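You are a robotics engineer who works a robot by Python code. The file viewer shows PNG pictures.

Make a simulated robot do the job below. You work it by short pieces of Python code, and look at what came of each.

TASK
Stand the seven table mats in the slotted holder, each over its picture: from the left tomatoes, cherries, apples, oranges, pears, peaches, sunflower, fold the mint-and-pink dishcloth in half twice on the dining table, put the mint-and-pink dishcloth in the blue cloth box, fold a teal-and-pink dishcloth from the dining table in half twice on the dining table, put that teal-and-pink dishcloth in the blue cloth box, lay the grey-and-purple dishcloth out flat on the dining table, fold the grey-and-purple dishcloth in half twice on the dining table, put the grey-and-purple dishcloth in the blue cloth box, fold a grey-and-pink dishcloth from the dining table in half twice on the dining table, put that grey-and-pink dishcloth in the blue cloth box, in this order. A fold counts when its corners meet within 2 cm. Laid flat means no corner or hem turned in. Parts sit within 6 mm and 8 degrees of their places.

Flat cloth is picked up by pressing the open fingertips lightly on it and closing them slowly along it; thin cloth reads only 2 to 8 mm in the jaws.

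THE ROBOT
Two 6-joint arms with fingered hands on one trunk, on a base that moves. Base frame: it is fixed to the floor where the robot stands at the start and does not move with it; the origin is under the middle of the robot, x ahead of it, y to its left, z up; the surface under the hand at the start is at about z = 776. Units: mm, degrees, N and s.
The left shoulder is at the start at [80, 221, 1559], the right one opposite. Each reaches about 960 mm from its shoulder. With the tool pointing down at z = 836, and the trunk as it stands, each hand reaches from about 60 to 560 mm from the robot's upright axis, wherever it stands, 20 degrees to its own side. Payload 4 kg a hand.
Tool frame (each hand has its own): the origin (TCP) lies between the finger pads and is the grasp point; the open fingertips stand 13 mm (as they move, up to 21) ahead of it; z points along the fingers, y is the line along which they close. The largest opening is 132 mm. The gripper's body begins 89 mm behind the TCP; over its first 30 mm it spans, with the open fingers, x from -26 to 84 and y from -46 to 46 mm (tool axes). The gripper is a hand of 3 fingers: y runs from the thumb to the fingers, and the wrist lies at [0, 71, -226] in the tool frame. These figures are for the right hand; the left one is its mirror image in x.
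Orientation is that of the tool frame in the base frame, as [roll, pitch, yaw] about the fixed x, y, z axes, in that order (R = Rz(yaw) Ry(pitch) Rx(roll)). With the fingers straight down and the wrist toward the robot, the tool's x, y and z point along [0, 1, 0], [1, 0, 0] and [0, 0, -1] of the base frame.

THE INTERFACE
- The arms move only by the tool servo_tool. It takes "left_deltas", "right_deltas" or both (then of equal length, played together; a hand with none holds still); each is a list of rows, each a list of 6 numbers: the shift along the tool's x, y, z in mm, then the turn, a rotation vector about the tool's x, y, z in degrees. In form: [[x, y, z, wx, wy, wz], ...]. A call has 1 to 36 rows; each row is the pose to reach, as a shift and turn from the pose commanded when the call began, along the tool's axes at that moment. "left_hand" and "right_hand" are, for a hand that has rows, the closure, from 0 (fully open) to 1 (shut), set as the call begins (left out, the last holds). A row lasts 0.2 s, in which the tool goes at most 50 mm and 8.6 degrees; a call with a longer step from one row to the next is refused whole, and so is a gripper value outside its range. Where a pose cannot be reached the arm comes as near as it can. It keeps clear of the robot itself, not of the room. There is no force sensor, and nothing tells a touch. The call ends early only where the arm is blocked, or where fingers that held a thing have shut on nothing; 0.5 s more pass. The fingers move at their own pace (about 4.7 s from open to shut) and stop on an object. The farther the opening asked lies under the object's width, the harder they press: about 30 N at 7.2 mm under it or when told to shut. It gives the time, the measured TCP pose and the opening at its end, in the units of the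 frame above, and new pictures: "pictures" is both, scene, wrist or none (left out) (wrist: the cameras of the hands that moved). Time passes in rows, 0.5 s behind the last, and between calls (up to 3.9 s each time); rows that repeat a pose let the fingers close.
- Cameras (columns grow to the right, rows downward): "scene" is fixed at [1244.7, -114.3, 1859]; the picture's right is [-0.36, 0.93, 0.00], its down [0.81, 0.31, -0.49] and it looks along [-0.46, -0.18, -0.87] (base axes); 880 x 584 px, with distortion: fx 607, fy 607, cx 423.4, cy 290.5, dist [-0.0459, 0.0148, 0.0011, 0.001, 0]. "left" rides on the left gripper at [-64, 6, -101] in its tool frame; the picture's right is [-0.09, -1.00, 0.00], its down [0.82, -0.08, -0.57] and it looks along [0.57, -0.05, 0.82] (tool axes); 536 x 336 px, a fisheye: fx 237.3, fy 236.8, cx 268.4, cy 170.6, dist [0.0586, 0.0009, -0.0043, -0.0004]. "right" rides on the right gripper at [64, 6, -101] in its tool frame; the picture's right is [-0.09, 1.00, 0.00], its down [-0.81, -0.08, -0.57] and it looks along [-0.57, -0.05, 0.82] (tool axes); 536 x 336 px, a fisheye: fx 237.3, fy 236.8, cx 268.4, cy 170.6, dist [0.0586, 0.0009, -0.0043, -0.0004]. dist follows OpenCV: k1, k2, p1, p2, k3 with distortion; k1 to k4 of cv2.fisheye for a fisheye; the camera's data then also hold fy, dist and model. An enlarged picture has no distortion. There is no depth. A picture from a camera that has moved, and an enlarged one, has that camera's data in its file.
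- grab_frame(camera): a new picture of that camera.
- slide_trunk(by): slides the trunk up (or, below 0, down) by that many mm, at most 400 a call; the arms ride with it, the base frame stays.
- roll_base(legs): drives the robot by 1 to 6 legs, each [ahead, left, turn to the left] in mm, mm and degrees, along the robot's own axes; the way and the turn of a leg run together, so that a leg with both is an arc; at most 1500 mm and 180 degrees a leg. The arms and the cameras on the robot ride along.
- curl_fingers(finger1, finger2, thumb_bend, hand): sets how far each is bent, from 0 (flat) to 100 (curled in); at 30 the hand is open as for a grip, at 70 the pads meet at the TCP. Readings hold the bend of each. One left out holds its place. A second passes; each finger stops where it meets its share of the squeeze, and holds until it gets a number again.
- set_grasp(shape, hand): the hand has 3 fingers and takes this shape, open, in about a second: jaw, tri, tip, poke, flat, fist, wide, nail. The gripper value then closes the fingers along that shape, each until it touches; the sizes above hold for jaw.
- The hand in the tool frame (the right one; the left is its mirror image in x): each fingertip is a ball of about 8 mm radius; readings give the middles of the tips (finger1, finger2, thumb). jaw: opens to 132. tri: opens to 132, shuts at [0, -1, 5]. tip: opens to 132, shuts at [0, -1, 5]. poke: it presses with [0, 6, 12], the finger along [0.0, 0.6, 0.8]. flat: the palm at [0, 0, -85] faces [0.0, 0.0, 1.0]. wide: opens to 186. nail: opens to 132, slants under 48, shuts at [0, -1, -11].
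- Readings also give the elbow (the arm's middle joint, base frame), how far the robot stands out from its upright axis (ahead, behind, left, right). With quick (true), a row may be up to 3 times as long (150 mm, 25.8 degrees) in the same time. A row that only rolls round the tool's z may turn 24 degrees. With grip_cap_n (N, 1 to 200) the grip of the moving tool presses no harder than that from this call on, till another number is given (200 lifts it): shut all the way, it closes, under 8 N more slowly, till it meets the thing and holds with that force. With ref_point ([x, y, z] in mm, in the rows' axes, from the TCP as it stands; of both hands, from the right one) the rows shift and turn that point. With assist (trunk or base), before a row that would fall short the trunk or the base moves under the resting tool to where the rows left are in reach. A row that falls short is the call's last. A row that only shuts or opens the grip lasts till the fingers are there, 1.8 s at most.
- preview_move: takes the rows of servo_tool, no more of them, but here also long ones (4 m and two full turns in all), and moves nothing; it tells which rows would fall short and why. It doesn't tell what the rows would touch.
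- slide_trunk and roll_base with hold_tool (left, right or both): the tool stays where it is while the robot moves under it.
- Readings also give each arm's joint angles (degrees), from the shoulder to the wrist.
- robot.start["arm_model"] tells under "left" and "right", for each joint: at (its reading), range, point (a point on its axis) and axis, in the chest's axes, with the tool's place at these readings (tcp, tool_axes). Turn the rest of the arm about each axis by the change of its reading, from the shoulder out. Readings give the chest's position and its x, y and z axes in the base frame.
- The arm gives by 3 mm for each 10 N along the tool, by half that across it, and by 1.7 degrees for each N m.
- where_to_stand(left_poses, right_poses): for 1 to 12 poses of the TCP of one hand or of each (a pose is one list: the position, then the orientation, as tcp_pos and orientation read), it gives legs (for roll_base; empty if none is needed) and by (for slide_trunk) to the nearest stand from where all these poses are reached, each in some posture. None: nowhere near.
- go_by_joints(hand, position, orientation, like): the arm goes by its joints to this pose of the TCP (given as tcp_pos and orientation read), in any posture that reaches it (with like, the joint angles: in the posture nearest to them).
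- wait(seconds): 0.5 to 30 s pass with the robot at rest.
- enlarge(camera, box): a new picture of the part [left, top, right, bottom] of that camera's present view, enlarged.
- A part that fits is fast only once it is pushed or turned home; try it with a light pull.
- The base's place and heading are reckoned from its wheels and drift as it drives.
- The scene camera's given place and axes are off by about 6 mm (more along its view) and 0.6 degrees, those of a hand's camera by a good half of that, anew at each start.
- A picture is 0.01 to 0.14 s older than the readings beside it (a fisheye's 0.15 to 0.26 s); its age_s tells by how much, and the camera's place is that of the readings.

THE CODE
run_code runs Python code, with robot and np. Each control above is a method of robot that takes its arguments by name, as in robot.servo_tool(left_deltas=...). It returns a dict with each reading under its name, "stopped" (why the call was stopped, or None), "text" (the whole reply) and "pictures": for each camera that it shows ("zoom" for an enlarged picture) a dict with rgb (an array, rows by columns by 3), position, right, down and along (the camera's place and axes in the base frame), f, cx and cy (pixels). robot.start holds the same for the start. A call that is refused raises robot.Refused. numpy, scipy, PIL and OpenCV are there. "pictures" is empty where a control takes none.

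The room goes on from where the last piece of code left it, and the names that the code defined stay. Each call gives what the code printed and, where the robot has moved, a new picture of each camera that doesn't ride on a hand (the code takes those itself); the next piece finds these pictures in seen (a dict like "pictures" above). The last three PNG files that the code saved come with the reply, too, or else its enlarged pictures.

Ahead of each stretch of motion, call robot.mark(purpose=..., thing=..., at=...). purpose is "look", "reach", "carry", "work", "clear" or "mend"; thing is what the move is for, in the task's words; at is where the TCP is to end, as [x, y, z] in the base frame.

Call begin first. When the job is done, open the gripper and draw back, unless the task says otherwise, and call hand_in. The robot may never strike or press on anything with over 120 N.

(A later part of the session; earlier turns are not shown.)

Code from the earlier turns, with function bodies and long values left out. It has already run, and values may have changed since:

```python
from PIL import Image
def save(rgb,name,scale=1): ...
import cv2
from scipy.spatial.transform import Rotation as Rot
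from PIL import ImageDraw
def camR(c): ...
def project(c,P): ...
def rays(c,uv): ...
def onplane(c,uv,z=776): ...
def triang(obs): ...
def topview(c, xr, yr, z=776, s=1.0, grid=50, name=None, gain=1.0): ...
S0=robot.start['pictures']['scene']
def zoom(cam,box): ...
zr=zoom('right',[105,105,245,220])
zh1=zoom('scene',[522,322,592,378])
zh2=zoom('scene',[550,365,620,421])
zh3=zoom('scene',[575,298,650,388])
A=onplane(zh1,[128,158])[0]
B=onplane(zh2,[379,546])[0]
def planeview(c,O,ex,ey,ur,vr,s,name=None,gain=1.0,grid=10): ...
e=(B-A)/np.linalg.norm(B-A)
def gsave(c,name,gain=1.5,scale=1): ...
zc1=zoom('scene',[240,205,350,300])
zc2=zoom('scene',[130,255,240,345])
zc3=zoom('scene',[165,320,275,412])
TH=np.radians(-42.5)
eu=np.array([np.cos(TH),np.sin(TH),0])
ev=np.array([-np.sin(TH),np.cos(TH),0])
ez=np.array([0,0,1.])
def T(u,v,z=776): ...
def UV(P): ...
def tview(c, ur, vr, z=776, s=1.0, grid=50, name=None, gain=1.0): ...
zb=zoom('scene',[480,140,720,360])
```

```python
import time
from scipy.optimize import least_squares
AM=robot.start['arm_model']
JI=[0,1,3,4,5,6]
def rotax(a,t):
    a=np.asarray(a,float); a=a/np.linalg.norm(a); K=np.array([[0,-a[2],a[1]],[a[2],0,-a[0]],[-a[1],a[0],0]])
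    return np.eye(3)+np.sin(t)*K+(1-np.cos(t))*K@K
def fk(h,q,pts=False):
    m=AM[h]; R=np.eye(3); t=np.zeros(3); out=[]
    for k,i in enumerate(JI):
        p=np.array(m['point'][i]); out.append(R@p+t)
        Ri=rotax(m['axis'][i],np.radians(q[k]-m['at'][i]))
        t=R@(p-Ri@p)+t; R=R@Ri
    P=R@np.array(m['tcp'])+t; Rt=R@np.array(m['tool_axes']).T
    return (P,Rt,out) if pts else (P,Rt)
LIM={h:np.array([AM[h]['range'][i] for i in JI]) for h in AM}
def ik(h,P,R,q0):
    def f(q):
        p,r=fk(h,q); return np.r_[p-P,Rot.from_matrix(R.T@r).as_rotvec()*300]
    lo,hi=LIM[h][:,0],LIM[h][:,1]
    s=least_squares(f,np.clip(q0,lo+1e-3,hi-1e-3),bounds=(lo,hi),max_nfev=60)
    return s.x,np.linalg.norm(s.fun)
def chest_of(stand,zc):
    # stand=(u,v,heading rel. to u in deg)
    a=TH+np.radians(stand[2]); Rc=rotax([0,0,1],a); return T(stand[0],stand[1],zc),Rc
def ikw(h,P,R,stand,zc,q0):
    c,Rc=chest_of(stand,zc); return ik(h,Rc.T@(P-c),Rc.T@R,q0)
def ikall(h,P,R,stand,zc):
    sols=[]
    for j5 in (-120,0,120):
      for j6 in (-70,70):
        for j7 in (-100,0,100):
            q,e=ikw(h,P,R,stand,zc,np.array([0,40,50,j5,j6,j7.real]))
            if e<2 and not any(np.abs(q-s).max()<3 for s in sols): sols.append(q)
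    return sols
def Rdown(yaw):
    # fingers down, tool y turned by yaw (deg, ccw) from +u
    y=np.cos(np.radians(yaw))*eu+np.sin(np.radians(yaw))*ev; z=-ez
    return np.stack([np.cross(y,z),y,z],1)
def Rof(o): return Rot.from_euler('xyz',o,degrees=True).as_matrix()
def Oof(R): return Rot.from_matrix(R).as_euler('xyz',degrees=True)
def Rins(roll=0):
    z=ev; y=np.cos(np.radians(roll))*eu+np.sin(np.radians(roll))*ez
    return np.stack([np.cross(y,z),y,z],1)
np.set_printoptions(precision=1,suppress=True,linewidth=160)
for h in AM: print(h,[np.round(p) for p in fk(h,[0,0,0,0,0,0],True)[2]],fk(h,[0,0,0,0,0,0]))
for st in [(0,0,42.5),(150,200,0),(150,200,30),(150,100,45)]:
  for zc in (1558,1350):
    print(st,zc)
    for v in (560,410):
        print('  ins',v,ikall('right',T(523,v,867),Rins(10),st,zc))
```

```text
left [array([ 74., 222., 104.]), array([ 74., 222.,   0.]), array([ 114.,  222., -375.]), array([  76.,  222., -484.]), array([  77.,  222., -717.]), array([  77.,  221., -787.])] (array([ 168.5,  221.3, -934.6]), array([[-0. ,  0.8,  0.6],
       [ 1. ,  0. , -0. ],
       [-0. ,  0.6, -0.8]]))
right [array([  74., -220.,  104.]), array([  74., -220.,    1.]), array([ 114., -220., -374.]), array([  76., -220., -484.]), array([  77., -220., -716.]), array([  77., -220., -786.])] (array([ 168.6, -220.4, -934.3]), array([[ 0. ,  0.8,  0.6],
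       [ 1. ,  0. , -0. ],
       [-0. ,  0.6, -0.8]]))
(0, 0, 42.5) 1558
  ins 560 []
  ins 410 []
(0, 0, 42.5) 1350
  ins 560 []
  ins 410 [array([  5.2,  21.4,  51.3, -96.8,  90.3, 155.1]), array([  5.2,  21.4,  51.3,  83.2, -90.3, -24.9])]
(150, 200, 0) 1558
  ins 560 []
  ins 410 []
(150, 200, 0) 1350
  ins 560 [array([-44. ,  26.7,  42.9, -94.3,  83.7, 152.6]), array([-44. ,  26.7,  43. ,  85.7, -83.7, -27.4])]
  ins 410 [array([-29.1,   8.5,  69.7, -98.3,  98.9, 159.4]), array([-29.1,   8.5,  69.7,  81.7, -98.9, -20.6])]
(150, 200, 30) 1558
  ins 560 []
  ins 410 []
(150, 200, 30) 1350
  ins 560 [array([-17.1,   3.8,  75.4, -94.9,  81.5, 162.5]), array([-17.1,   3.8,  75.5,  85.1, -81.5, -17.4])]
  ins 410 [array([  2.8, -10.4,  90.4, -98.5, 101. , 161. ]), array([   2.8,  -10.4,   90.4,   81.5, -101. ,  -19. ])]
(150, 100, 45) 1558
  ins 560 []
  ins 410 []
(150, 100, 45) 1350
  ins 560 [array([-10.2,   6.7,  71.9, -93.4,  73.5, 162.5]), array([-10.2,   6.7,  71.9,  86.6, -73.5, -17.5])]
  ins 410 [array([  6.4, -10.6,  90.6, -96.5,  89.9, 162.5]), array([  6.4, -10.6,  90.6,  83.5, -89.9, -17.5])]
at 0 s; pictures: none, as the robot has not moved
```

```python
# analytic IK in an ideal chest frame
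Z0={h:fk(h,[0,0,0,0,0,0],True) for h in AM}
def mk(h):
    P,R,pts=Z0[h]; S=pts[1]; E=pts[2]; W=pts[4]
    return dict(S=S,a1=np.arctan2((E-S)[0],-(E-S)[2]),L1=np.hypot((E-S)[0],(E-S)[2]),a2=np.arctan2((W-E)[0],-(W-E)[2]),L2=np.hypot((W-E)[0],(W-E)[2]),w=R.T@(W-P),R0=R)
KM={h:mk(h) for h in AM}
print(KM['right'])
def aik(h,P,R):
    k=KM[h]; W=P+R@k['w']; d=W-k['S']; az=np.arctan2(d[1],d[0]); r=np.hypot(d[0],d[1]); D=np.hypot(r,d[2])
    if D>k['L1']+k['L2']-0.5 or D<150: return []
    ph=np.arctan2(r,-d[2]); al=np.arccos((k['L1']**2+D*D-k['L2']**2)/(2*k['L1']*D)); be=np.arccos((k['L2']**2+D*D-k['L1']**2)/(2*k['L2']*D))
    j2=ph-al-k['a1']; j4=ph+be-k['a2']-j2
    Rf=rotax([0,0,1],az)@rotax([0,-1,0],j2+j4)
    M=Rf.T@R@k['R0'].T   # = Rz(j5) R(-y,j6) Rz(j7) for the left; signs by model
    a,b,c=Rot.from_matrix(M).as_euler('ZYZ')
    out=[]
    for (a_,b_,c_) in ((a,b,c),(a+np.pi,-b,c+np.pi)):
        w=lambda x:(x+np.pi)%(2*np.pi)-np.pi
        s1=1 if h=='left' else -1
        out.append(np.degrees([s1*az,j2,j4,w(SG[h][0]*a_),-b_,w(SG[h][1]*c_)]))
    return out
SG={'left':(1,1),'right':(-1,-1)}
for h in AM:
    q=np.array([20,30,40,35,-70,25.]); P,R=fk(h,q); print(h,aik(h,P,R))
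```

```text
{'S': array([  74.3, -219.7,    0.6]), 'a1': np.float64(0.10444563462949145), 'L1': np.float64(376.96149444231037), 'a2': np.float64(-0.10688562892931043), 'L2': np.float64(344.0418319066048), 'w': array([  -0.1,   70.7, -225.7]), 'R0': array([[ 0. ,  0.8,  0.6],
       [ 1. ,  0. , -0. ],
       [-0. ,  0.6, -0.8]])}
left [array([ 19.9,  30. ,  40. ,  35.2, -70. ,  24.9]), array([  19.9,   30. ,   40. , -144.8,   70. , -155.1])]
right [array([ 20. ,  30. ,  40. ,  35.2, -70. ,  24.8]), array([  20. ,   30. ,   40. , -144.8,   70. , -155.2])]
at 0 s; pictures: none, as the robot has not moved
```

```python
def sol(h,P,R,stand,zc,marg=3):
    c,Rc=chest_of(stand,zc); s=aik(h,Rc.T@(P-c),Rc.T@R)
    if not s: return None
    q=s[1] if s[1][4]<0 else s[0]
    if (q<LIM[h][:,0]+marg).any() or (q>LIM[h][:,1]-marg).any() or q[2]<20: return None
    return q
mats={'tomatoes':(916,558),'cherries':(688,500),'apples':(883,-243),'oranges':(557,75),'pears':(580,-162),'peaches':(600,-382),'sunflower':(1150,-385)}
slotv=[394+x for x in (165.3,140.5,115.6,90.8,66,41.2,16.4)]
for zc in (1250,1330,1410):
  print('zc',zc)
  for k,(n,(mu,mv)) in enumerate(mats.items()):
    best=[]
    for su in range(0,401,50):
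      for sv in range(-300,601,100):
        for hd in range(-30,91,15):
            st=(su,sv,hd)
            if sol('right',T(523,slotv[k],867),Rins(10),st,zc) is None or sol('right',T(523,slotv[k],960),Rins(10),st,zc) is None: continue
            ys=[y for y in range(-150,151,30) if sol('right',T(mu,mv,783),Rdown(y),st,zc) is not None]
            if ys: best.append((st,ys))
      if best: break
    print(' ',n,best[:5])
```

```text
zc 1250
  tomatoes [((50, 200, 75), [-120])]
  cherries [((0, -100, 75), [-150, -120]), ((0, -100, 90), [-150, -120, -90]), ((0, 0, 60), [-150, -120, -90]), ((0, 0, 75), [-150, -120, -90, -60, 150]), ((0, 0, 90), [-150, -120, -90, -60, -30, 120, 150])]
  apples [((0, -200, 75), [-150, -120, -90, 90, 120, 150]), ((0, -200, 90), [90, 120, 150]), ((0, -100, 60), [-150, -120, -90, 90, 120, 150]), ((0, -100, 75), [-150, -120, 90, 120, 150]), ((0, -100, 90), [120])]
  oranges [((0, -300, 90), [-150, -120, -90, -60, 150]), ((0, -200, 75), [-120, -90, -60, 150]), ((0, -200, 90), [-120, -90, 150]), ((0, -100, 45), [-120, -90, -60, 150]), ((0, -100, 60), [-120, -90, 150])]
  pears [((0, -300, 90), [-150, -120, 120, 150]), ((0, -200, 60), [-150, -120, -90, 120, 150]), ((0, -200, 75), [-150, -120, 120, 150]), ((0, -200, 90), [-150, 120, 150]), ((0, -100, 45), [-150, -120, 120, 150])]
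  peaches [((0, -300, 75), [-150, -120, 90, 120, 150]), ((0, -300, 90), [90]), ((0, -200, 60), [-150, -120, 90, 120]), ((0, -200, 75), [90, 120]), ((0, -100, 45), [-150, 90, 120])]
  sunflower [((200, -300, 60), [-150, 150]), ((200, -300, 75), [-150, 150]), ((200, -200, 60), [150])]
zc 1330
  tomatoes [((100, 200, 75), [-120])]
  cherries [((0, -100, 90), [-150, -120]), ((0, 0, 75), [-150, -120, -90]), ((0, 0, 90), [-150, -120, -90, -60, 150]), ((0, 100, 45), [-150, -120]), ((0, 100, 60), [-150, -120, -90, -60, 150])]
  apples [((0, -200, 90), [120, 150]), ((0, -100, 75), [-150, 120, 150]), ((0, 0, 45), [-150, 150]), ((0, 0, 60), [-150, 120, 150]), ((0, 0, 75), [150])]
  oranges [((0, -200, 90), [-120, -90, -60, 120, 150]), ((0, -100, 60), [-120, -90, -60, 120, 150]), ((0, -100, 75), [-120, -90, -60, 120, 150]), ((0, -100, 90), [-150, -120, -90, 120, 150]), ((0, 0, 45), [-120, -90, -60, 120, 150])]
  pears [((0, -200, 75), [-150, -120, -90, 90, 120, 150]), ((0, -200, 90), [-150, 90, 120, 150]), ((0, -100, 60), [-150, -120, -90, 90, 120, 150]), ((0, -100, 75), [-150, -120, 90, 120, 150]), ((0, -100, 90), [90, 120])]
  peaches [((0, -200, 75), [60, 90, 120]), ((0, -100, 60), [-150, -120, 60, 90, 120]), ((0, 0, 30), [-150, -120, 60, 90, 120]), ((0, 0, 45), [-150, -120, 60, 90, 120]), ((0, 0, 60), [30, 60, 90, 120])]
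  sunflower [((250, -300, 60), [-150, 120, 150]), ((250, -300, 75), [-150, 120, 150]), ((250, -300, 90), [150]), ((250, -200, 45), [-150, 150]), ((250, -200, 60), [-150, 120, 150])]
zc 1410
  tomatoes [((150, 200, 75), [-120]), ((150, 300, 60), [-120, -90, 150])]
  cherries [((0, 0, 90), [-150, -120, -90]), ((0, 100, 60), [-150, -120, -90]), ((0, 100, 75), [-150, -120, -90, -60, 150]), ((0, 100, 90), [-120, -90, -60, 120, 150]), ((0, 200, 45), [-150, -120, -90])]
  apples [((50, -100, 75), [-150, 120, 150]), ((50, 0, 60), [-150, 120, 150]), ((50, 0, 75), [150])]
  oranges [((0, -100, 90), [-150, -120, -90, -60, 90, 120, 150]), ((0, 0, 60), [-150, -120, -90, -60, 90, 120, 150]), ((0, 0, 75), [-150, -120, -90, -60, 90, 120, 150]), ((0, 0, 90), [-150, -120, -90, 90, 120, 150]), ((0, 100, 45), [-150, -120, -90, -60, 90, 120, 150])]
  pears [((0, -100, 75), [-150, -120, -90, 60, 90, 120, 150]), ((0, -100, 90), [60, 90, 120]), ((0, 0, 60), [-150, -120, -90, 60, 90, 120, 150]), ((0, 0, 75), [60, 90, 120]), ((0, 100, 45), [-150, -120, -90, 60, 90, 120])]
  peaches [((0, 0, 60), [0, 30, 60, 90, 120]), ((0, 100, 45), [-150, -120, 30, 60, 90, 120, 150]), ((0, 100, 60), [30, 60]), ((0, 200, 30), [-150, 60, 90, 120, 150])]
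  sunflower [((300, -300, 75), [-150, 120, 150]), ((300, -300, 90), [150]), ((300, -200, 60), [-150, 120, 150]), ((300, -200, 75), [150])]
at 0 s; pictures: none, as the robot has not moved
```

```python
from scipy.spatial.transform import Slerp
from scipy.interpolate import PchipInterpolator
ST=dict(robot.start)
CMD={}
def upd(r):
    for k,v in r.items():
        if k not in ('pictures',): ST[k]=v
    return r
def meas(h): return np.array(ST[h+'_tcp_pos'],float),Rof(ST[h+'_orientation'])
def sync(hs=('left','right')):
    for h in hs: CMD[h]=meas(h)
sync()
def qnow(h): return np.array(ST[h+'_joint angles'])[JI]
def chest():
    return np.array(ST['chest position'],float),np.array(ST['chest axes'],float).T
def fkw(h,q):
    c,Rc=chest(); P,R=fk(h,q); return c+Rc@P,Rc@R
def qof(h,P,R,like=None):
    c,Rc=chest(); s=aik(h,Rc.T@(P-c),Rc.T@R)
    if not s: return None
    like=qnow(h) if like is None else like
    return min(s,key=lambda q:np.abs(q-like).sum())
def dense_lin(p0,wps,n=40,blend=0):
    # straight pieces through waypoints, corners rounded afterwards
    Ps=[p0[0]]; Rs=[p0[1]]
    for (P,R) in wps:
        a,Ra=Ps[-1],Rs[-1]; rv=Rot.from_matrix(Ra.T@R).as_rotvec()
        m=max(2,int(max(np.linalg.norm(P-a)/2,np.degrees(np.linalg.norm(rv))/0.5)))
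        for t in np.linspace(0,1,m+1)[1:]:
            Ps.append(a+(P-a)*t); Rs.append(Ra@Rot.from_rotvec(rv*t).as_matrix())
    Ps=np.array(Ps); Rs=np.array(Rs)
    if blend>0 and len(Ps)>4:
        k=int(blend/2); N=len(Ps); P2=Ps.copy(); R2=Rs.copy()
        for i in range(N):
            w=min(k,i,N-1-i)
            if w>0:
                P2[i]=Ps[i-w:i+w+1].mean(0); U_,_,V_=np.linalg.svd(Rs[i-w:i+w+1].mean(0)); R2[i]=U_@V_
        Ps,Rs=P2,R2
    return Ps,Rs
def dense_joint(h,p0,p1,n=200,q0=None,q1=None):
    q0=qof(h,*p0) if q0 is None else q0; q1=qof(h,*p1,like=q0) if q1 is None else q1
    a=fkw(h,q0); b=fkw(h,q1); Ps=[];Rs=[]
    ra=Rot.from_matrix(a[1].T@p0[1]).as_rotvec(); rb=Rot.from_matrix(b[1].T@p1[1]).as_rotvec()
    for t in np.linspace(0,1,n):
        P,R=fkw(h,q0+(q1-q0)*t); Ps.append(P+(1-t)*(p0[0]-a[0])+t*(p1[0]-b[0])); Rs.append(R@Rot.from_rotvec((1-t)*ra+t*rb).as_matrix())
    return np.array(Ps),np.array(Rs)
def cost(D,v,w):
    Ps,Rs=D; dp=np.linalg.norm(np.diff(Ps,axis=0),axis=1)
    dr=np.degrees(Rot.from_matrix(np.einsum('nji,njk->nik',Rs[:-1],Rs[1:])).magnitude())
    return np.r_[0,np.cumsum(np.maximum(np.maximum(dp/v,dr/w),1e-7))]
def ease(n,ramp=2):
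    w=np.array([min(1,(i+1)/(ramp+1),(n-i)/(ramp+1)) for i in range(n)]); return np.cumsum(w)/w.sum(),w.sum()/w.max()
def sample(D,s,fr):
    Ps,Rs=D; out=[]
    for f in fr:
        x=f*s[-1]; i=min(max(np.searchsorted(s,x)-1,0),len(s)-2); t=np.clip((x-s[i])/(s[i+1]-s[i]),0,1)
        out.append((Ps[i]+(Ps[i+1]-Ps[i])*t,Rs[i]@Rot.from_rotvec(Rot.from_matrix(Rs[i].T@Rs[i+1]).as_rotvec()*t).as_matrix()))
    return out
def timeit(Ds,v=42,w=7.5,ramp=2,nmin=1):
    ss={h:cost(D,v,w) for h,D in Ds.items()}; L=max(s[-1] for s in ss.values()); n=nmin
    while ease(n,ramp)[1]<L: n+=1
    fr=ease(n,ramp)[0]
    return {h:sample(Ds[h],ss[h],fr) for h in Ds}
def torows(base,poses):
    P0,R0=base
    return [[float(x) for x in np.r_[R0.T@(P-P0),np.degrees(Rot.from_matrix(R0.T@R).as_rotvec())]] for P,R in poses]
def check(tr,verbose=True):
    ok=True
    for h,poses in tr.items():
        like=qnow(h); Q=[]; ez_=[]
        for i,(P,R) in enumerate(poses):
            q=qof(h,P,R,like)
            if q is None: print(h,'row',i,'out of reach',UV(P)); ok=False; continue
            if (q<LIM[h][:,0]-1).any() or (q>LIM[h][:,1]+1).any(): print(h,'row',i,'limit',q); ok=False
            Q.append(q); like=q; c,Rc=chest(); pts=fk(h,q,True)[2]; ez_.append(np.r_[UV(c+Rc@pts[2]),UV(c+Rc@pts[4])])
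        if verbose and Q:
            Q=np.array(Q); ez_=np.array(ez_); print(h,len(poses),'rows; q end',Q[-1],'min',Q.min(0),'max',Q.max(0),'maxstep',np.abs(np.diff(np.r_[[qnow(h)],Q],axis=0)).max().round(1),'elbow/wrist end',ez_[-1],'low z',ez_[:,[2,5]].min(0))
    return ok
def preview(tr):
    kw={h+'_deltas':torows(CMD[h],p[:36]) for h,p in tr.items()}
    r=robot.preview_move(**kw); print(r['text'][:700])
PIC={}
def play(tr,pictures=None,grip=None,verbose=True,**kw):
    n=len(next(iter(tr.values()))); i=0; r=None
    while i<n:
        a={h+'_deltas':torows(CMD[h],p[i:i+36]) for h,p in tr.items()}
        if i==0 and grip:
            for h,g in grip.items(): a[h+'_hand']=float(g)
        if i+36>=n and pictures: a['pictures']=pictures
        r=upd(robot.servo_tool(**a,**kw))
        for h,p in tr.items(): CMD[h]=p[min(i+36,n)-1]
        PIC.update(r['pictures'])
        if r['stopped']:
            print('STOPPED:',r['stopped']); print(r['text'][:600]); sync(tr.keys()); break
        i+=36
    if verbose:
        for h in tr:
            P,R=meas(h); print(h,'at',UV(P),'err',UV(P-CMD[h][0]),'ang',np.degrees(Rot.from_matrix(CMD[h][1].T@R).as_rotvec()),'w',ST[h+'_gripper_width'],'t',ST['t'])
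    return r
def mark(purpose,thing,P): robot.mark(purpose=purpose,thing=thing,at=[float(x) for x in P])
def Rzy(z,y):
    z=np.asarray(z,float); z=z/np.linalg.norm(z); y=np.asarray(y,float); y=y-(y@z)*z; y/=np.linalg.norm(y)
    return np.stack([np.cross(y,z),y,z],1)
def hd(a): return np.cos(np.radians(a))*eu+np.sin(np.radians(a))*ev
for tz,P in [(0,T(200,380,960)),(-10,T(220,350,960)),(0,T(220,420,980))]:
    z=hd(tz)-0.15*ez; R=Rzy(z,hd(tz+90))
    print(qof('left',P,R))
Pl,Rl=T(220,400,970),Rzy(hd(0)-0.15*ez,hd(90))
tr=timeit({'left':dense_joint('left',CMD['left'],(Pl,Rl))})
check(tr); print(np.array([UV(p[0]) for p in tr['left']])); preview(tr)
```

```text
[  31.1  -12.4   75.    72.4 -108.   -26.2]
[  24.2   -9.6   72.6   70.8 -110.6  -26.8]
[  29.6   -7.8   74.8   74.6 -107.9  -21.4]
Traceback (most recent call last):
  File "code12", line 110, in <module>
    tr=timeit({'left':dense_joint('left',CMD['left'],(Pl,Rl))})
                      ~~~~~~~~~~~^^^^^^^^^^^^^^^^^^^^^^^^^^^^
  File "code12", line 43, in dense_joint
    a=fkw(h,q0); b=fkw(h,q1); Ps=[];Rs=[]
  File "code12", line 18, in fkw
    c,Rc=chest(); P,R=fk(h,q); return c+Rc@P,Rc@R
                      ~~^^^^^
  File "code9", line 13, in fk
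    Ri=rotax(m['axis'][i],np.radians(q[k]-m['at'][i]))
                                     ~^^^
TypeError: 'NoneType' object is not subscriptable
at 0 s; pictures: none, as the robot has not moved
```

```python
tr=timeit({'left':dense_joint('left',CMD['left'],(Pl,Rl),q0=qnow('left'))})
check(tr); print(np.array([UV(p[0]) for p in tr['left']])); preview(tr)
```

```text
left row 0 out of reach [451.3 386.6 976.7]
left row 1 out of reach [438.9 392.2 960.3]
left row 2 out of reach [420.2 398.9 939.2]
left 16 rows; q end [  28.3   -9.7   74.6   74.6 -106.2  -23.2] min [ -11.2   -9.7   24.7   28.3 -106.2  -23.2] max [  28.3   41.6   74.6   74.6 -104.6   10.8] maxstep 13.2 elbow/wrist end [ -98.7  192.5 1182.5   -2.   469.8 1003.2] low z [1181.6 1003.2]
[[451.3 386.6 976.7]
 [438.9 392.2 960.3]
 [420.2 398.9 939.2]
 [401.7 403.9 922.1]
 [383.4 407.3 909.2]
 [365.6 409.5 900.2]
 [348.2 410.7 895.2]
 [331.2 411.1 893.8]
 [314.6 410.8 896. ]
 [298.3 409.9 901.5]
 [282.4 408.6 910. ]
 [266.6 407.  921.4]
 [251.  405.  935.3]
 [235.5 402.7 951.6]
 [225.2 400.9 963.7]
 [220.  400.  970. ]]
every row is in reach
left fingertips at the last pose, as now bent (base frame): [[484.0, 198.0, 983.0], [481.0, 200.0, 959.0], [381.0, 90.0, 971.0]]
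at 0 s; pictures: scene
```

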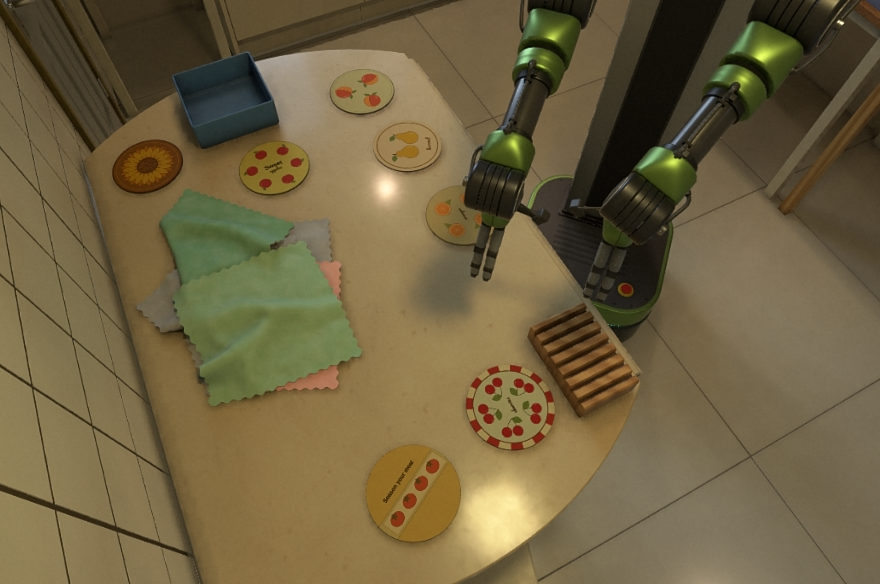

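```python
D=dense_joint('left',CMD['left'],(Pl,Rl),q0=qnow('left'))
D=(np.linspace(CMD['left'][0],Pl,len(D[0])),D[1])
tr=timeit({'left':D})
check(tr); preview(tr)
```

```text
left row 2 limit [ -16.2   37.6   44.3   27.1 -118.    22.5]
left row 3 limit [ -12.7   32.    52.6   33.  -119.7   22.2]
left row 4 limit [  -9.1   26.8   59.2   38.6 -120.1   21.3]
left row 5 limit [  -5.5   22.    64.6   43.7 -119.6   19.9]
left row 6 limit [  -1.8   17.3   69.    48.3 -118.5   17.6]
left row 7 limit [   1.9   12.9   72.5   52.5 -117.    14.7]
left 16 rows; q end [  28.3   -9.7   74.6   74.6 -106.2  -23.2] min [ -21.8   -9.7   17.7   16.8 -120.1  -23.2] max [  28.3   52.6   78.3   74.6 -106.2   22.5] maxstep 15.2 elbow/wrist end [ -98.7  192.5 1182.5   -2.   469.8 1003.2] low z [1181.6 1003.2]
left hand would fall short: row 3, 4, 5, 6, 7, 8, 9, 10, 11, 12, 13, 14, 15, 16 (row 3: joint 5 at its end (1 is at the shoulder); short by 20.0 mm and 7.0 degrees; another posture of the arm reaches the last pose; with assist the robot looks for a place from which the rows are in reach)
left fingertips at the last pose, as now bent (base frame): [[484.0, 198.0, 983.0], [481.0, 200.0, 959.0], [381.0, 90.0, 971.0]]
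at 0 s; pictures: scene
```

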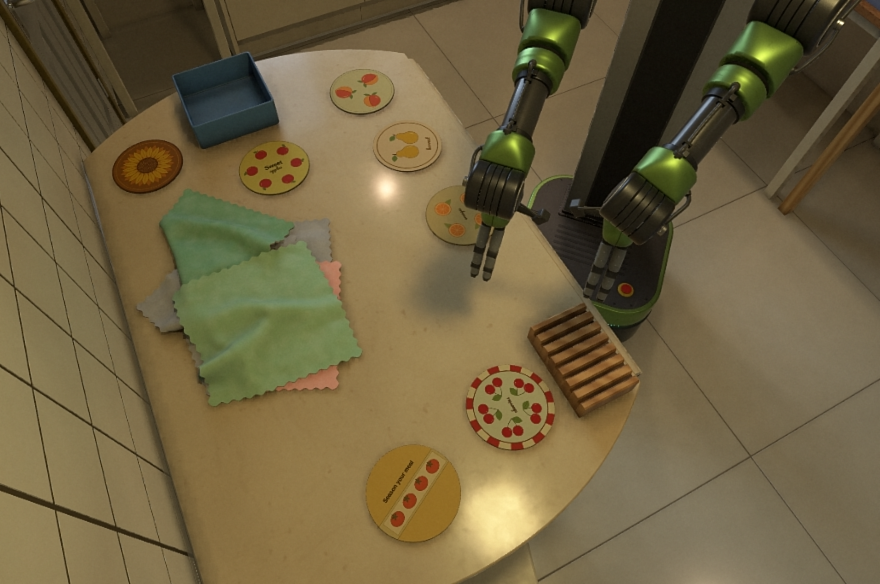

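```python
def handpts(h,P,R):
    s=1 if h=='right' else -1
    L=np.array([[12,74,5],[-12,74,5],[0,-75,4],[84*s,6,-101],[0,71,-226]],float); return P+L@R.T
Pl=T(220,400,930)
tr=timeit({'left':dense_joint('left',CMD['left'],(Pl,Rl),q0=qnow('left'))})
pts=np.array([UV(handpts('left',*p)) for p in tr['left']]).reshape(-1,3)
low=pts[pts[:,0]>400][:,2].min(); print('lowest over table',low)
if low>880:
    mark('look','slotted holder and the room under the dining table',Pl)
    play(tr,pictures='wrist')
    gsave(PIC['left'],'l.png',1.5,2)
```

```text
lowest over table 886.6294561171007
left at [216.3 399.2 931.9] err [-3.7 -0.8  1.9] ang [0.1 0.1 0.1] w 132.0 t 4.5
at 4 s; pictures: scene, l.png
```

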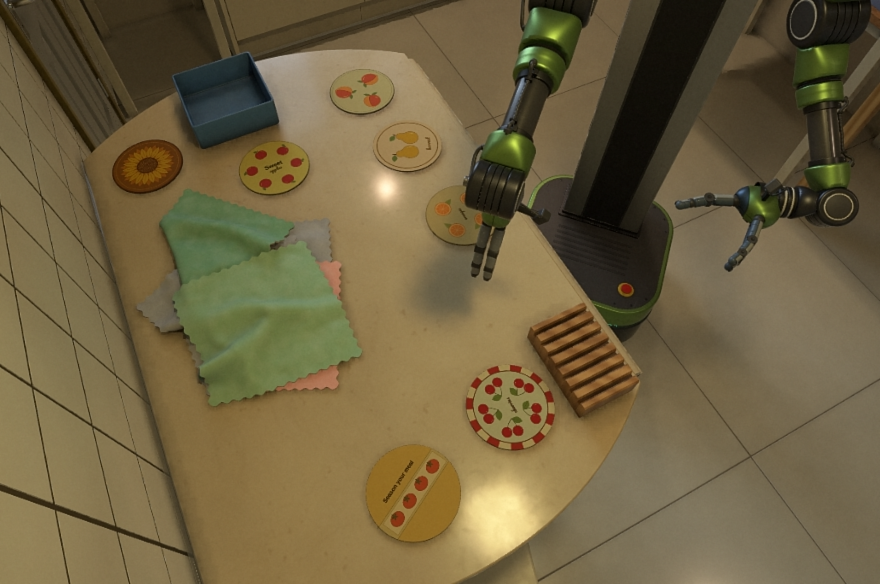

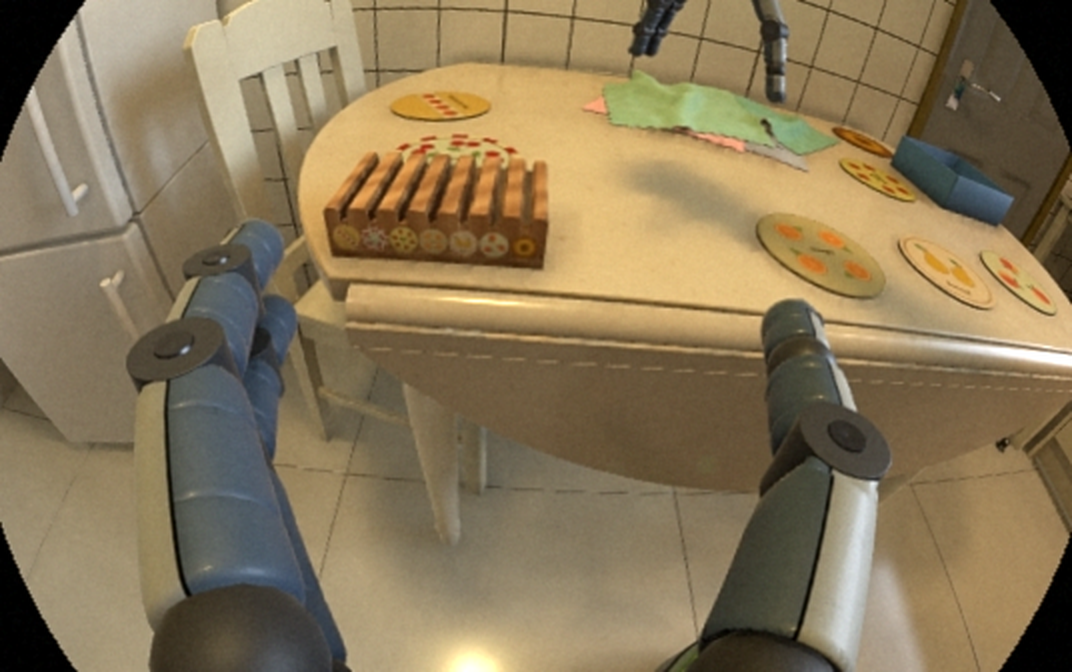

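```python
L1=PIC['left']
zl2=zoom('left',[155,65,285,145]); gsave(zl2,'a.png',1.5,2)
for n,uv in [('left leg foot',(450/2,542/2)),('chair leg',(476/2,490/2)),('chair leg2',(328/2,438/2)),('right leg?',(888/2,497/2))]:
    print(n,UV(onplane(L1,uv,0)[0]))
def onu(c,uv,u0):
    d=rays(c,uv); p=np.asarray(c['position'],float); return p+d*((u0-p@eu)/(d@eu))[:,None]
print('leaf bottom',UV(onu(L1,[[360,245],[300,236],[250,216]],430)))
print('edge',UV(onplane(L1,[[175,143],[300,150],[450,163],[175,160],[300,167]],776)))
zl3=zoom('left',[400,180,536,290]); gsave(zl3,'b.png',1.8,1.5)
zsb=zoom('scene',[510,150,700,350])
tview(zsb,(-400,400),(-400,400),z=250,s=1,grid=50,name='c.png',gain=2.2);
print(ST['stands out'],ST['chest position'],ST['robot x, y, heading'])
```

```text
left leg foot [529.4 510.9   0. ]
chair leg [666.2 464.9  -0. ]
chair leg2 [772.4 860.8   0. ]
right leg? [ 641.2 -707.2    0. ]
leaf bottom [[430.  105.  464.1]
 [430.  284.9 506.7]
 [430.  410.9 580.6]]
edge [[422.6 540.9 776. ]
 [427.8 336.2 776. ]
 [436.1  13.3 776. ]
 [381.6 527.9 776. ]
 [386.5 339.8 776. ]]
[730.0, 290.0, 400.0, 290.0] [3.7, 0.2, 1558.6] [4.1, 2.6, 0.1]
at 4 s; pictures: a.png, b.png, c.png
```

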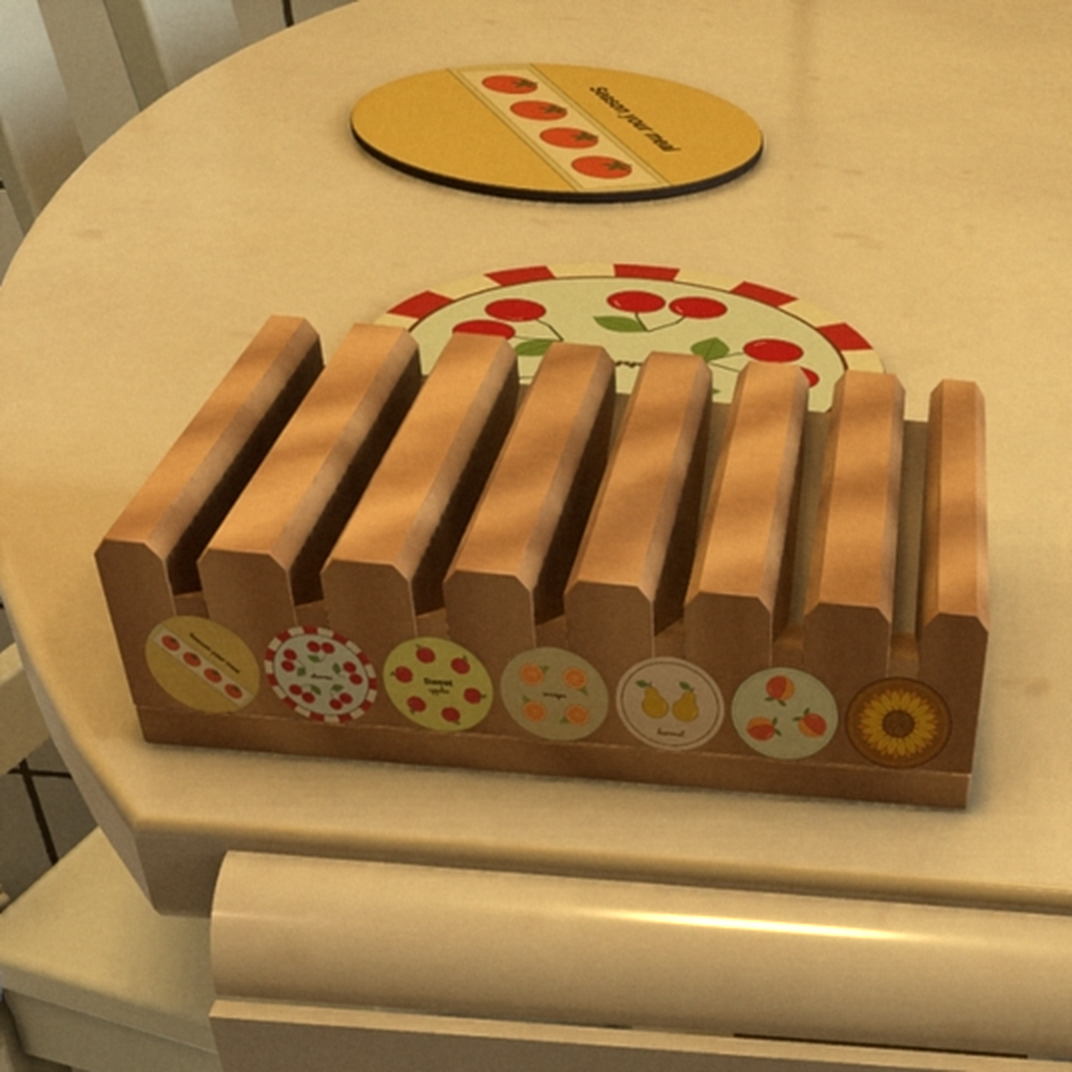

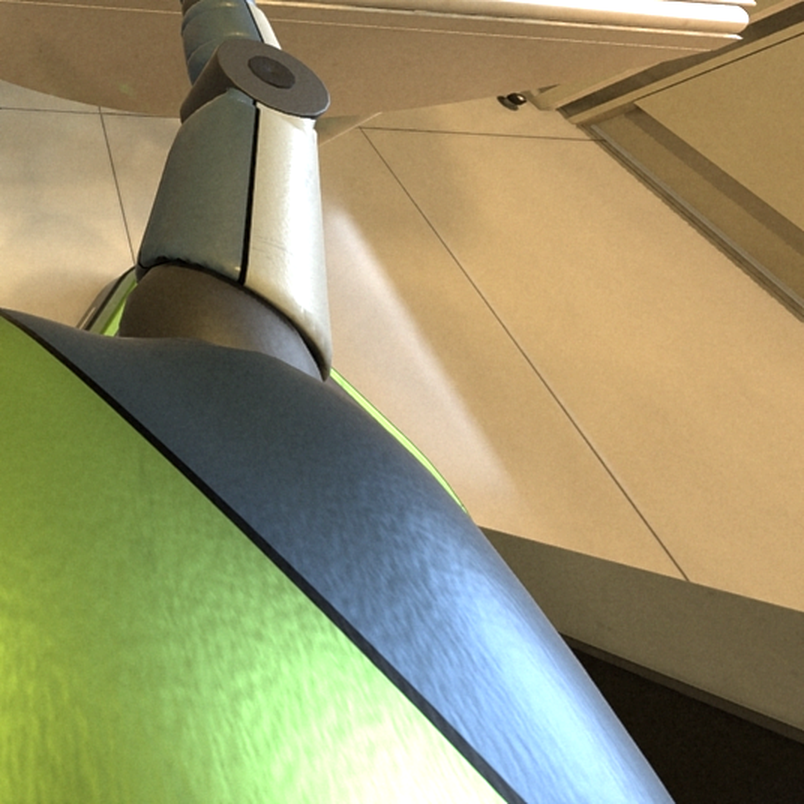

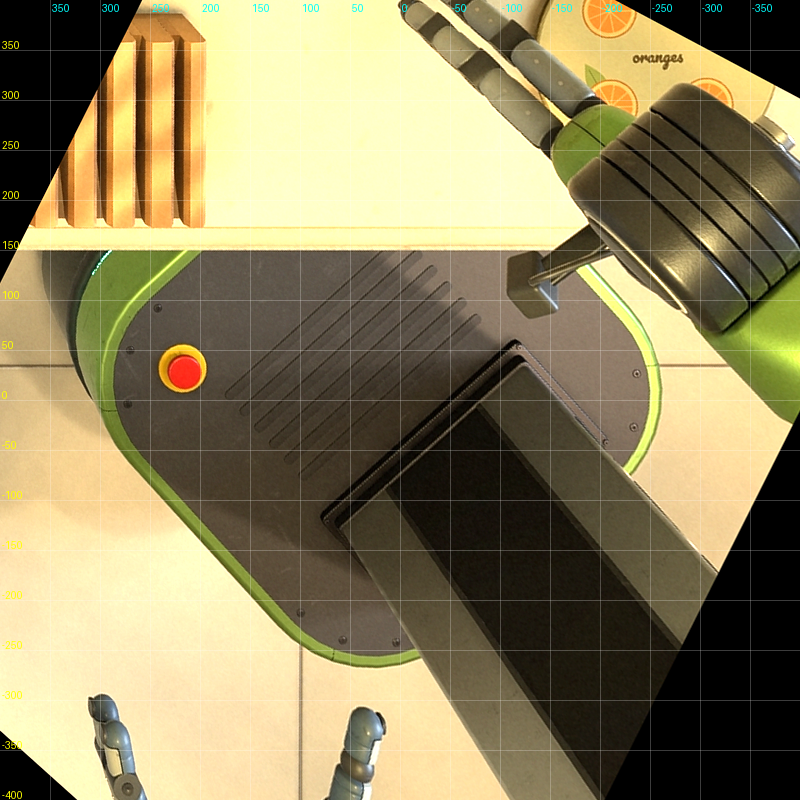

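```python
from scipy.ndimage import map_coordinates, gaussian_filter, gaussian_filter1d
def samp(c,P,sig=0.7):
    uv=project(c,P); H,W=c['rgb'].shape[:2]
    if '_f' not in c: c['_f']=gaussian_filter(c['rgb'].astype(float),(sig,sig,0))
    ok=(uv[:,0]>1)&(uv[:,0]<W-2)&(uv[:,1]>1)&(uv[:,1]<H-2)
    return np.stack([map_coordinates(c['_f'][...,k],[uv[:,1],uv[:,0]],order=1) for k in range(3)],1),ok
def fitcircle(c,cu,cv,z,r=82.5,band=8,fixr=False,iters=3):
    for it in range(iters):
        an=np.radians(np.arange(0,360,3)); rr=r+np.arange(-band,band+.01,0.2)
        P=T(cu,cv,z)+(rr[None,:,None]*(np.cos(an)[:,None,None]*eu+np.sin(an)[:,None,None]*ev))
        col,ok=samp(c,P.reshape(-1,3)); col=col.reshape(len(an),len(rr),3); ok=ok.reshape(len(an),len(rr)).all(1)
        g=np.linalg.norm(gaussian_filter1d(col,2,axis=1,order=1),axis=2)
        re=rr[g.argmax(1)]; pts=np.stack([cu+re*np.cos(an),cv+re*np.sin(an)],1)[ok]
        f=lambda x:np.hypot(pts[:,0]-x[0],pts[:,1]-x[1])-(r if fixr else x[2])
        s=least_squares(f,[cu,cv,r],loss='cauchy',f_scale=0.4); cu,cv=s.x[:2]
        if not fixr: r=s.x[2]
        band=max(2.5,band/2)
    return cu,cv,r,(np.abs(s.fun)<0.7).mean()
def zoomon(cam,c,P,pad=6):
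    uv=project(c,P); H,W=c['rgb'].shape[:2]
    b=[max(0,uv[:,0].min()-pad),max(0,uv[:,1].min()-pad),min(W,uv[:,0].max()+pad),min(H,uv[:,1].max()+pad)]
    return zoom(cam,b)
def ring(cu,cv,z,r=82.5,n=72):
    an=np.linspace(0,2*np.pi,n); return T(cu,cv,z)+r*(np.cos(an)[:,None]*eu+np.sin(an)[:,None]*ev)
MZ={}; MS={}; tiles=[]
for n,(mu,mv) in mats.items():
    MZ[n]=zoomon('scene',S0,ring(mu,mv,781,95)); f=fitcircle(MZ[n],mu,mv,781); MS[n]=f; print(n,np.array(f[:3]),round(f[3],2))
    img=tview(MZ[n],(f[0]-100,f[0]+100),(f[1]-100,f[1]+100),z=781,s=2,gain=1.4).copy()
    for a in np.radians(np.arange(0,360,6)): cv2.circle(img,(int(round(199.5+2*f[2]*np.cos(a))),int(round(199.5+2*f[2]*np.sin(a)))),1,(0,0,255),-1)
    tiles.append(img)
tiles.append(np.zeros_like(tiles[0]))
save(np.vstack([np.hstack(tiles[:4]),np.hstack(tiles[4:])]),'a.png')
print('hand cams:',fitcircle(zr,557,75,781,band=14,iters=4),fitcircle(robot.start['pictures']['left'],688,500,781,band=14,iters=4),fitcircle(zl2,916,558,781,band=30,iters=5))
```

```text
tomatoes [915.3 559.5  81.9] 0.93
cherries [687.6 501.9  81.5] 0.82
apples [ 882.2 -239.3   80.7] 0.56
oranges [557.6  76.4  80.3] 0.57
pears [ 577.2 -160.8   81.1] 0.93
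peaches [ 599.2 -378.4   80.3] 0.88
sunflower [1148.  -378.6   82.8] 0.87
Traceback (most recent call last):
  File "code17", line 33, in <module>
    save(np.vstack([np.hstack(tiles[:4]),np.hstack(tiles[4:])]),'a.png')
         ~~~~~~~~~^^^^^^^^^^^^^^^^^^^^^^^^^^^^^^^^^^^^^^^^^^^^^
ValueError: all the input array dimensions except for the concatenation axis must match exactly, but along dimension 1, the array at index 0 has size 1599 and the array at index 1 has size 1600
at 4 s; pictures: 028_zoom.png, 029_zoom.png, 030_zoom.png
```

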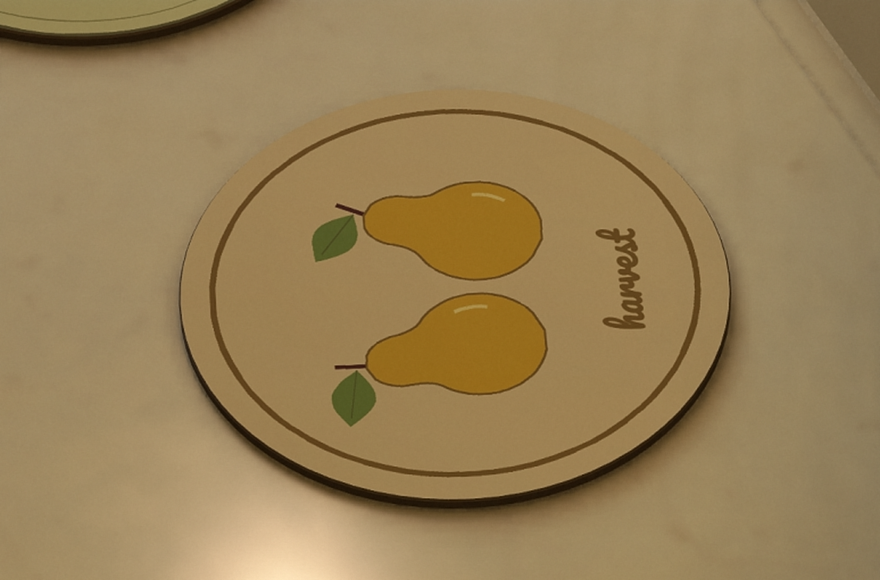

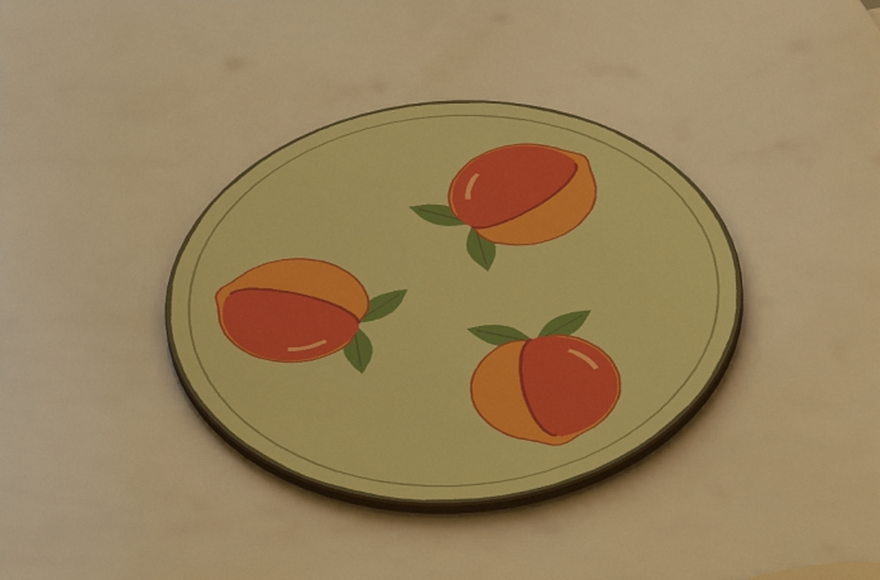

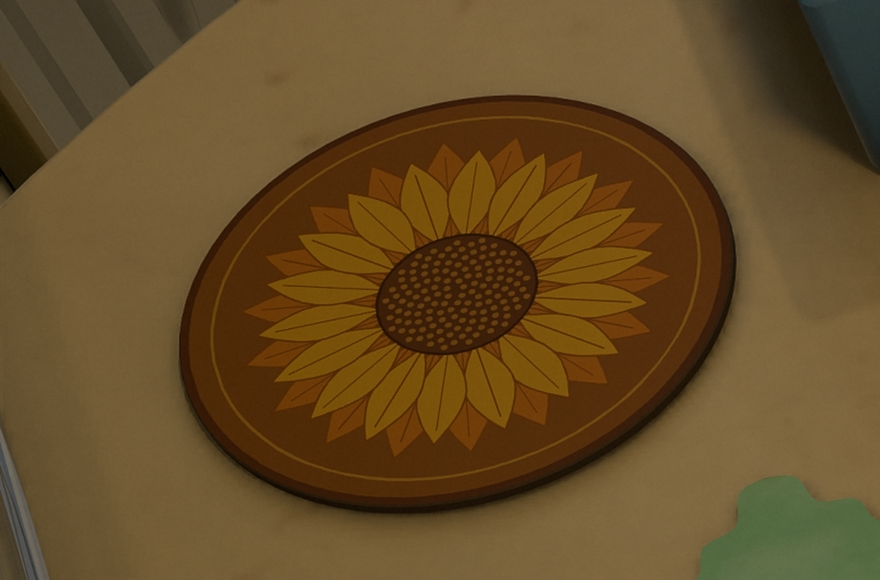

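```python
print('hand cams:',np.array(fitcircle(zr,557,75,781,band=14,iters=4)),np.array(fitcircle(robot.start['pictures']['left'],688,500,781,band=14,iters=4)),np.array(fitcircle(zl2,916,558,781,band=30,iters=5)))
print('front bottom L,R (left cam 2)',UV(onplane(zl2,[[73,370.5],[483,404.5]])))
print('tops (left cam 2)',UV(onplane(zl2,np.array([[103,541],[271,316],[975,616],[974,382]])/2,825)))
print('tops scene',UV(onplane(zh3,[[612,527]],825)),UV(onplane(zh2,[[432,444]],825)),UV(onplane(zh3,[[250,30]],825)),UV(onplane(zh1,[[177,53]],825)))
def tipsw(h):
    P,R=meas(h); return P+np.array(ST[h+'_fingertips'])@R.T
def overlay(c,pts,name,gain=1.4,scale=1,rad=None,lines=None):
    im=Image.fromarray(np.clip(c['rgb'].astype(float)*gain,0,255).astype(np.uint8))
    if scale!=1: im=im.resize((int(im.width*scale),int(im.height*scale)),Image.LANCZOS)
    d=ImageDraw.Draw(im)
    if len(pts):
      for P,uv in zip(np.atleast_2d(pts),(project(c,pts)+.5)*scale-.5):
        r=2 if rad is None else rad*c['f']*scale/((P-c['position'])@c['along'] if 'model' not in c else np.linalg.norm(P-c['position']))
        d.ellipse([uv[0]-r,uv[1]-r,uv[0]+r,uv[1]+r],outline=(0,255,255))
    for L in (lines or []):
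        L=np.asarray(L); Q=np.concatenate([np.linspace(L[i],L[i+1],10) for i in range(len(L)-1)])
        d.line([tuple(x) for x in (project(c,Q)+.5)*scale-.5],fill=(0,255,0))
    im.save(name)
zt1=zoomon('scene',S0,tipsw('left'),20); overlay(zt1,tipsw('left'),'a.png',rad=8,gain=1.8)
zt2=zoomon('scene',S0,tipsw('right')[:2],20); overlay(zt2,tipsw('right'),'b.png',rad=8,gain=1.8)
zt3=zoom('right',[110,90,440,200]); overlay(zt3,tipsw('right'),'c.png',rad=8,gain=1.8,scale=2)
```

```text
hand cams: [550.   61.5  80.8   0.8] [684.  489.1  82.4   0.6] [929.5 556.6  85.4   0.6]
front bottom L,R (left cam 2) [[462.9 571.1 776. ]
 [462.6 382.8 776. ]]
tops (left cam 2) [[463.5 569.3 825. ]
 [588.7 570.7 825. ]
 [464.2 385.7 825. ]
 [589.2 385.9 825. ]]
tops scene [[466.  575.9 825. ]] [[585.1 575.  825. ]] [[467.3 397.2 825. ]] [[584.8 397.1 825. ]]
at 4 s; pictures: a.png, b.png, c.png
```

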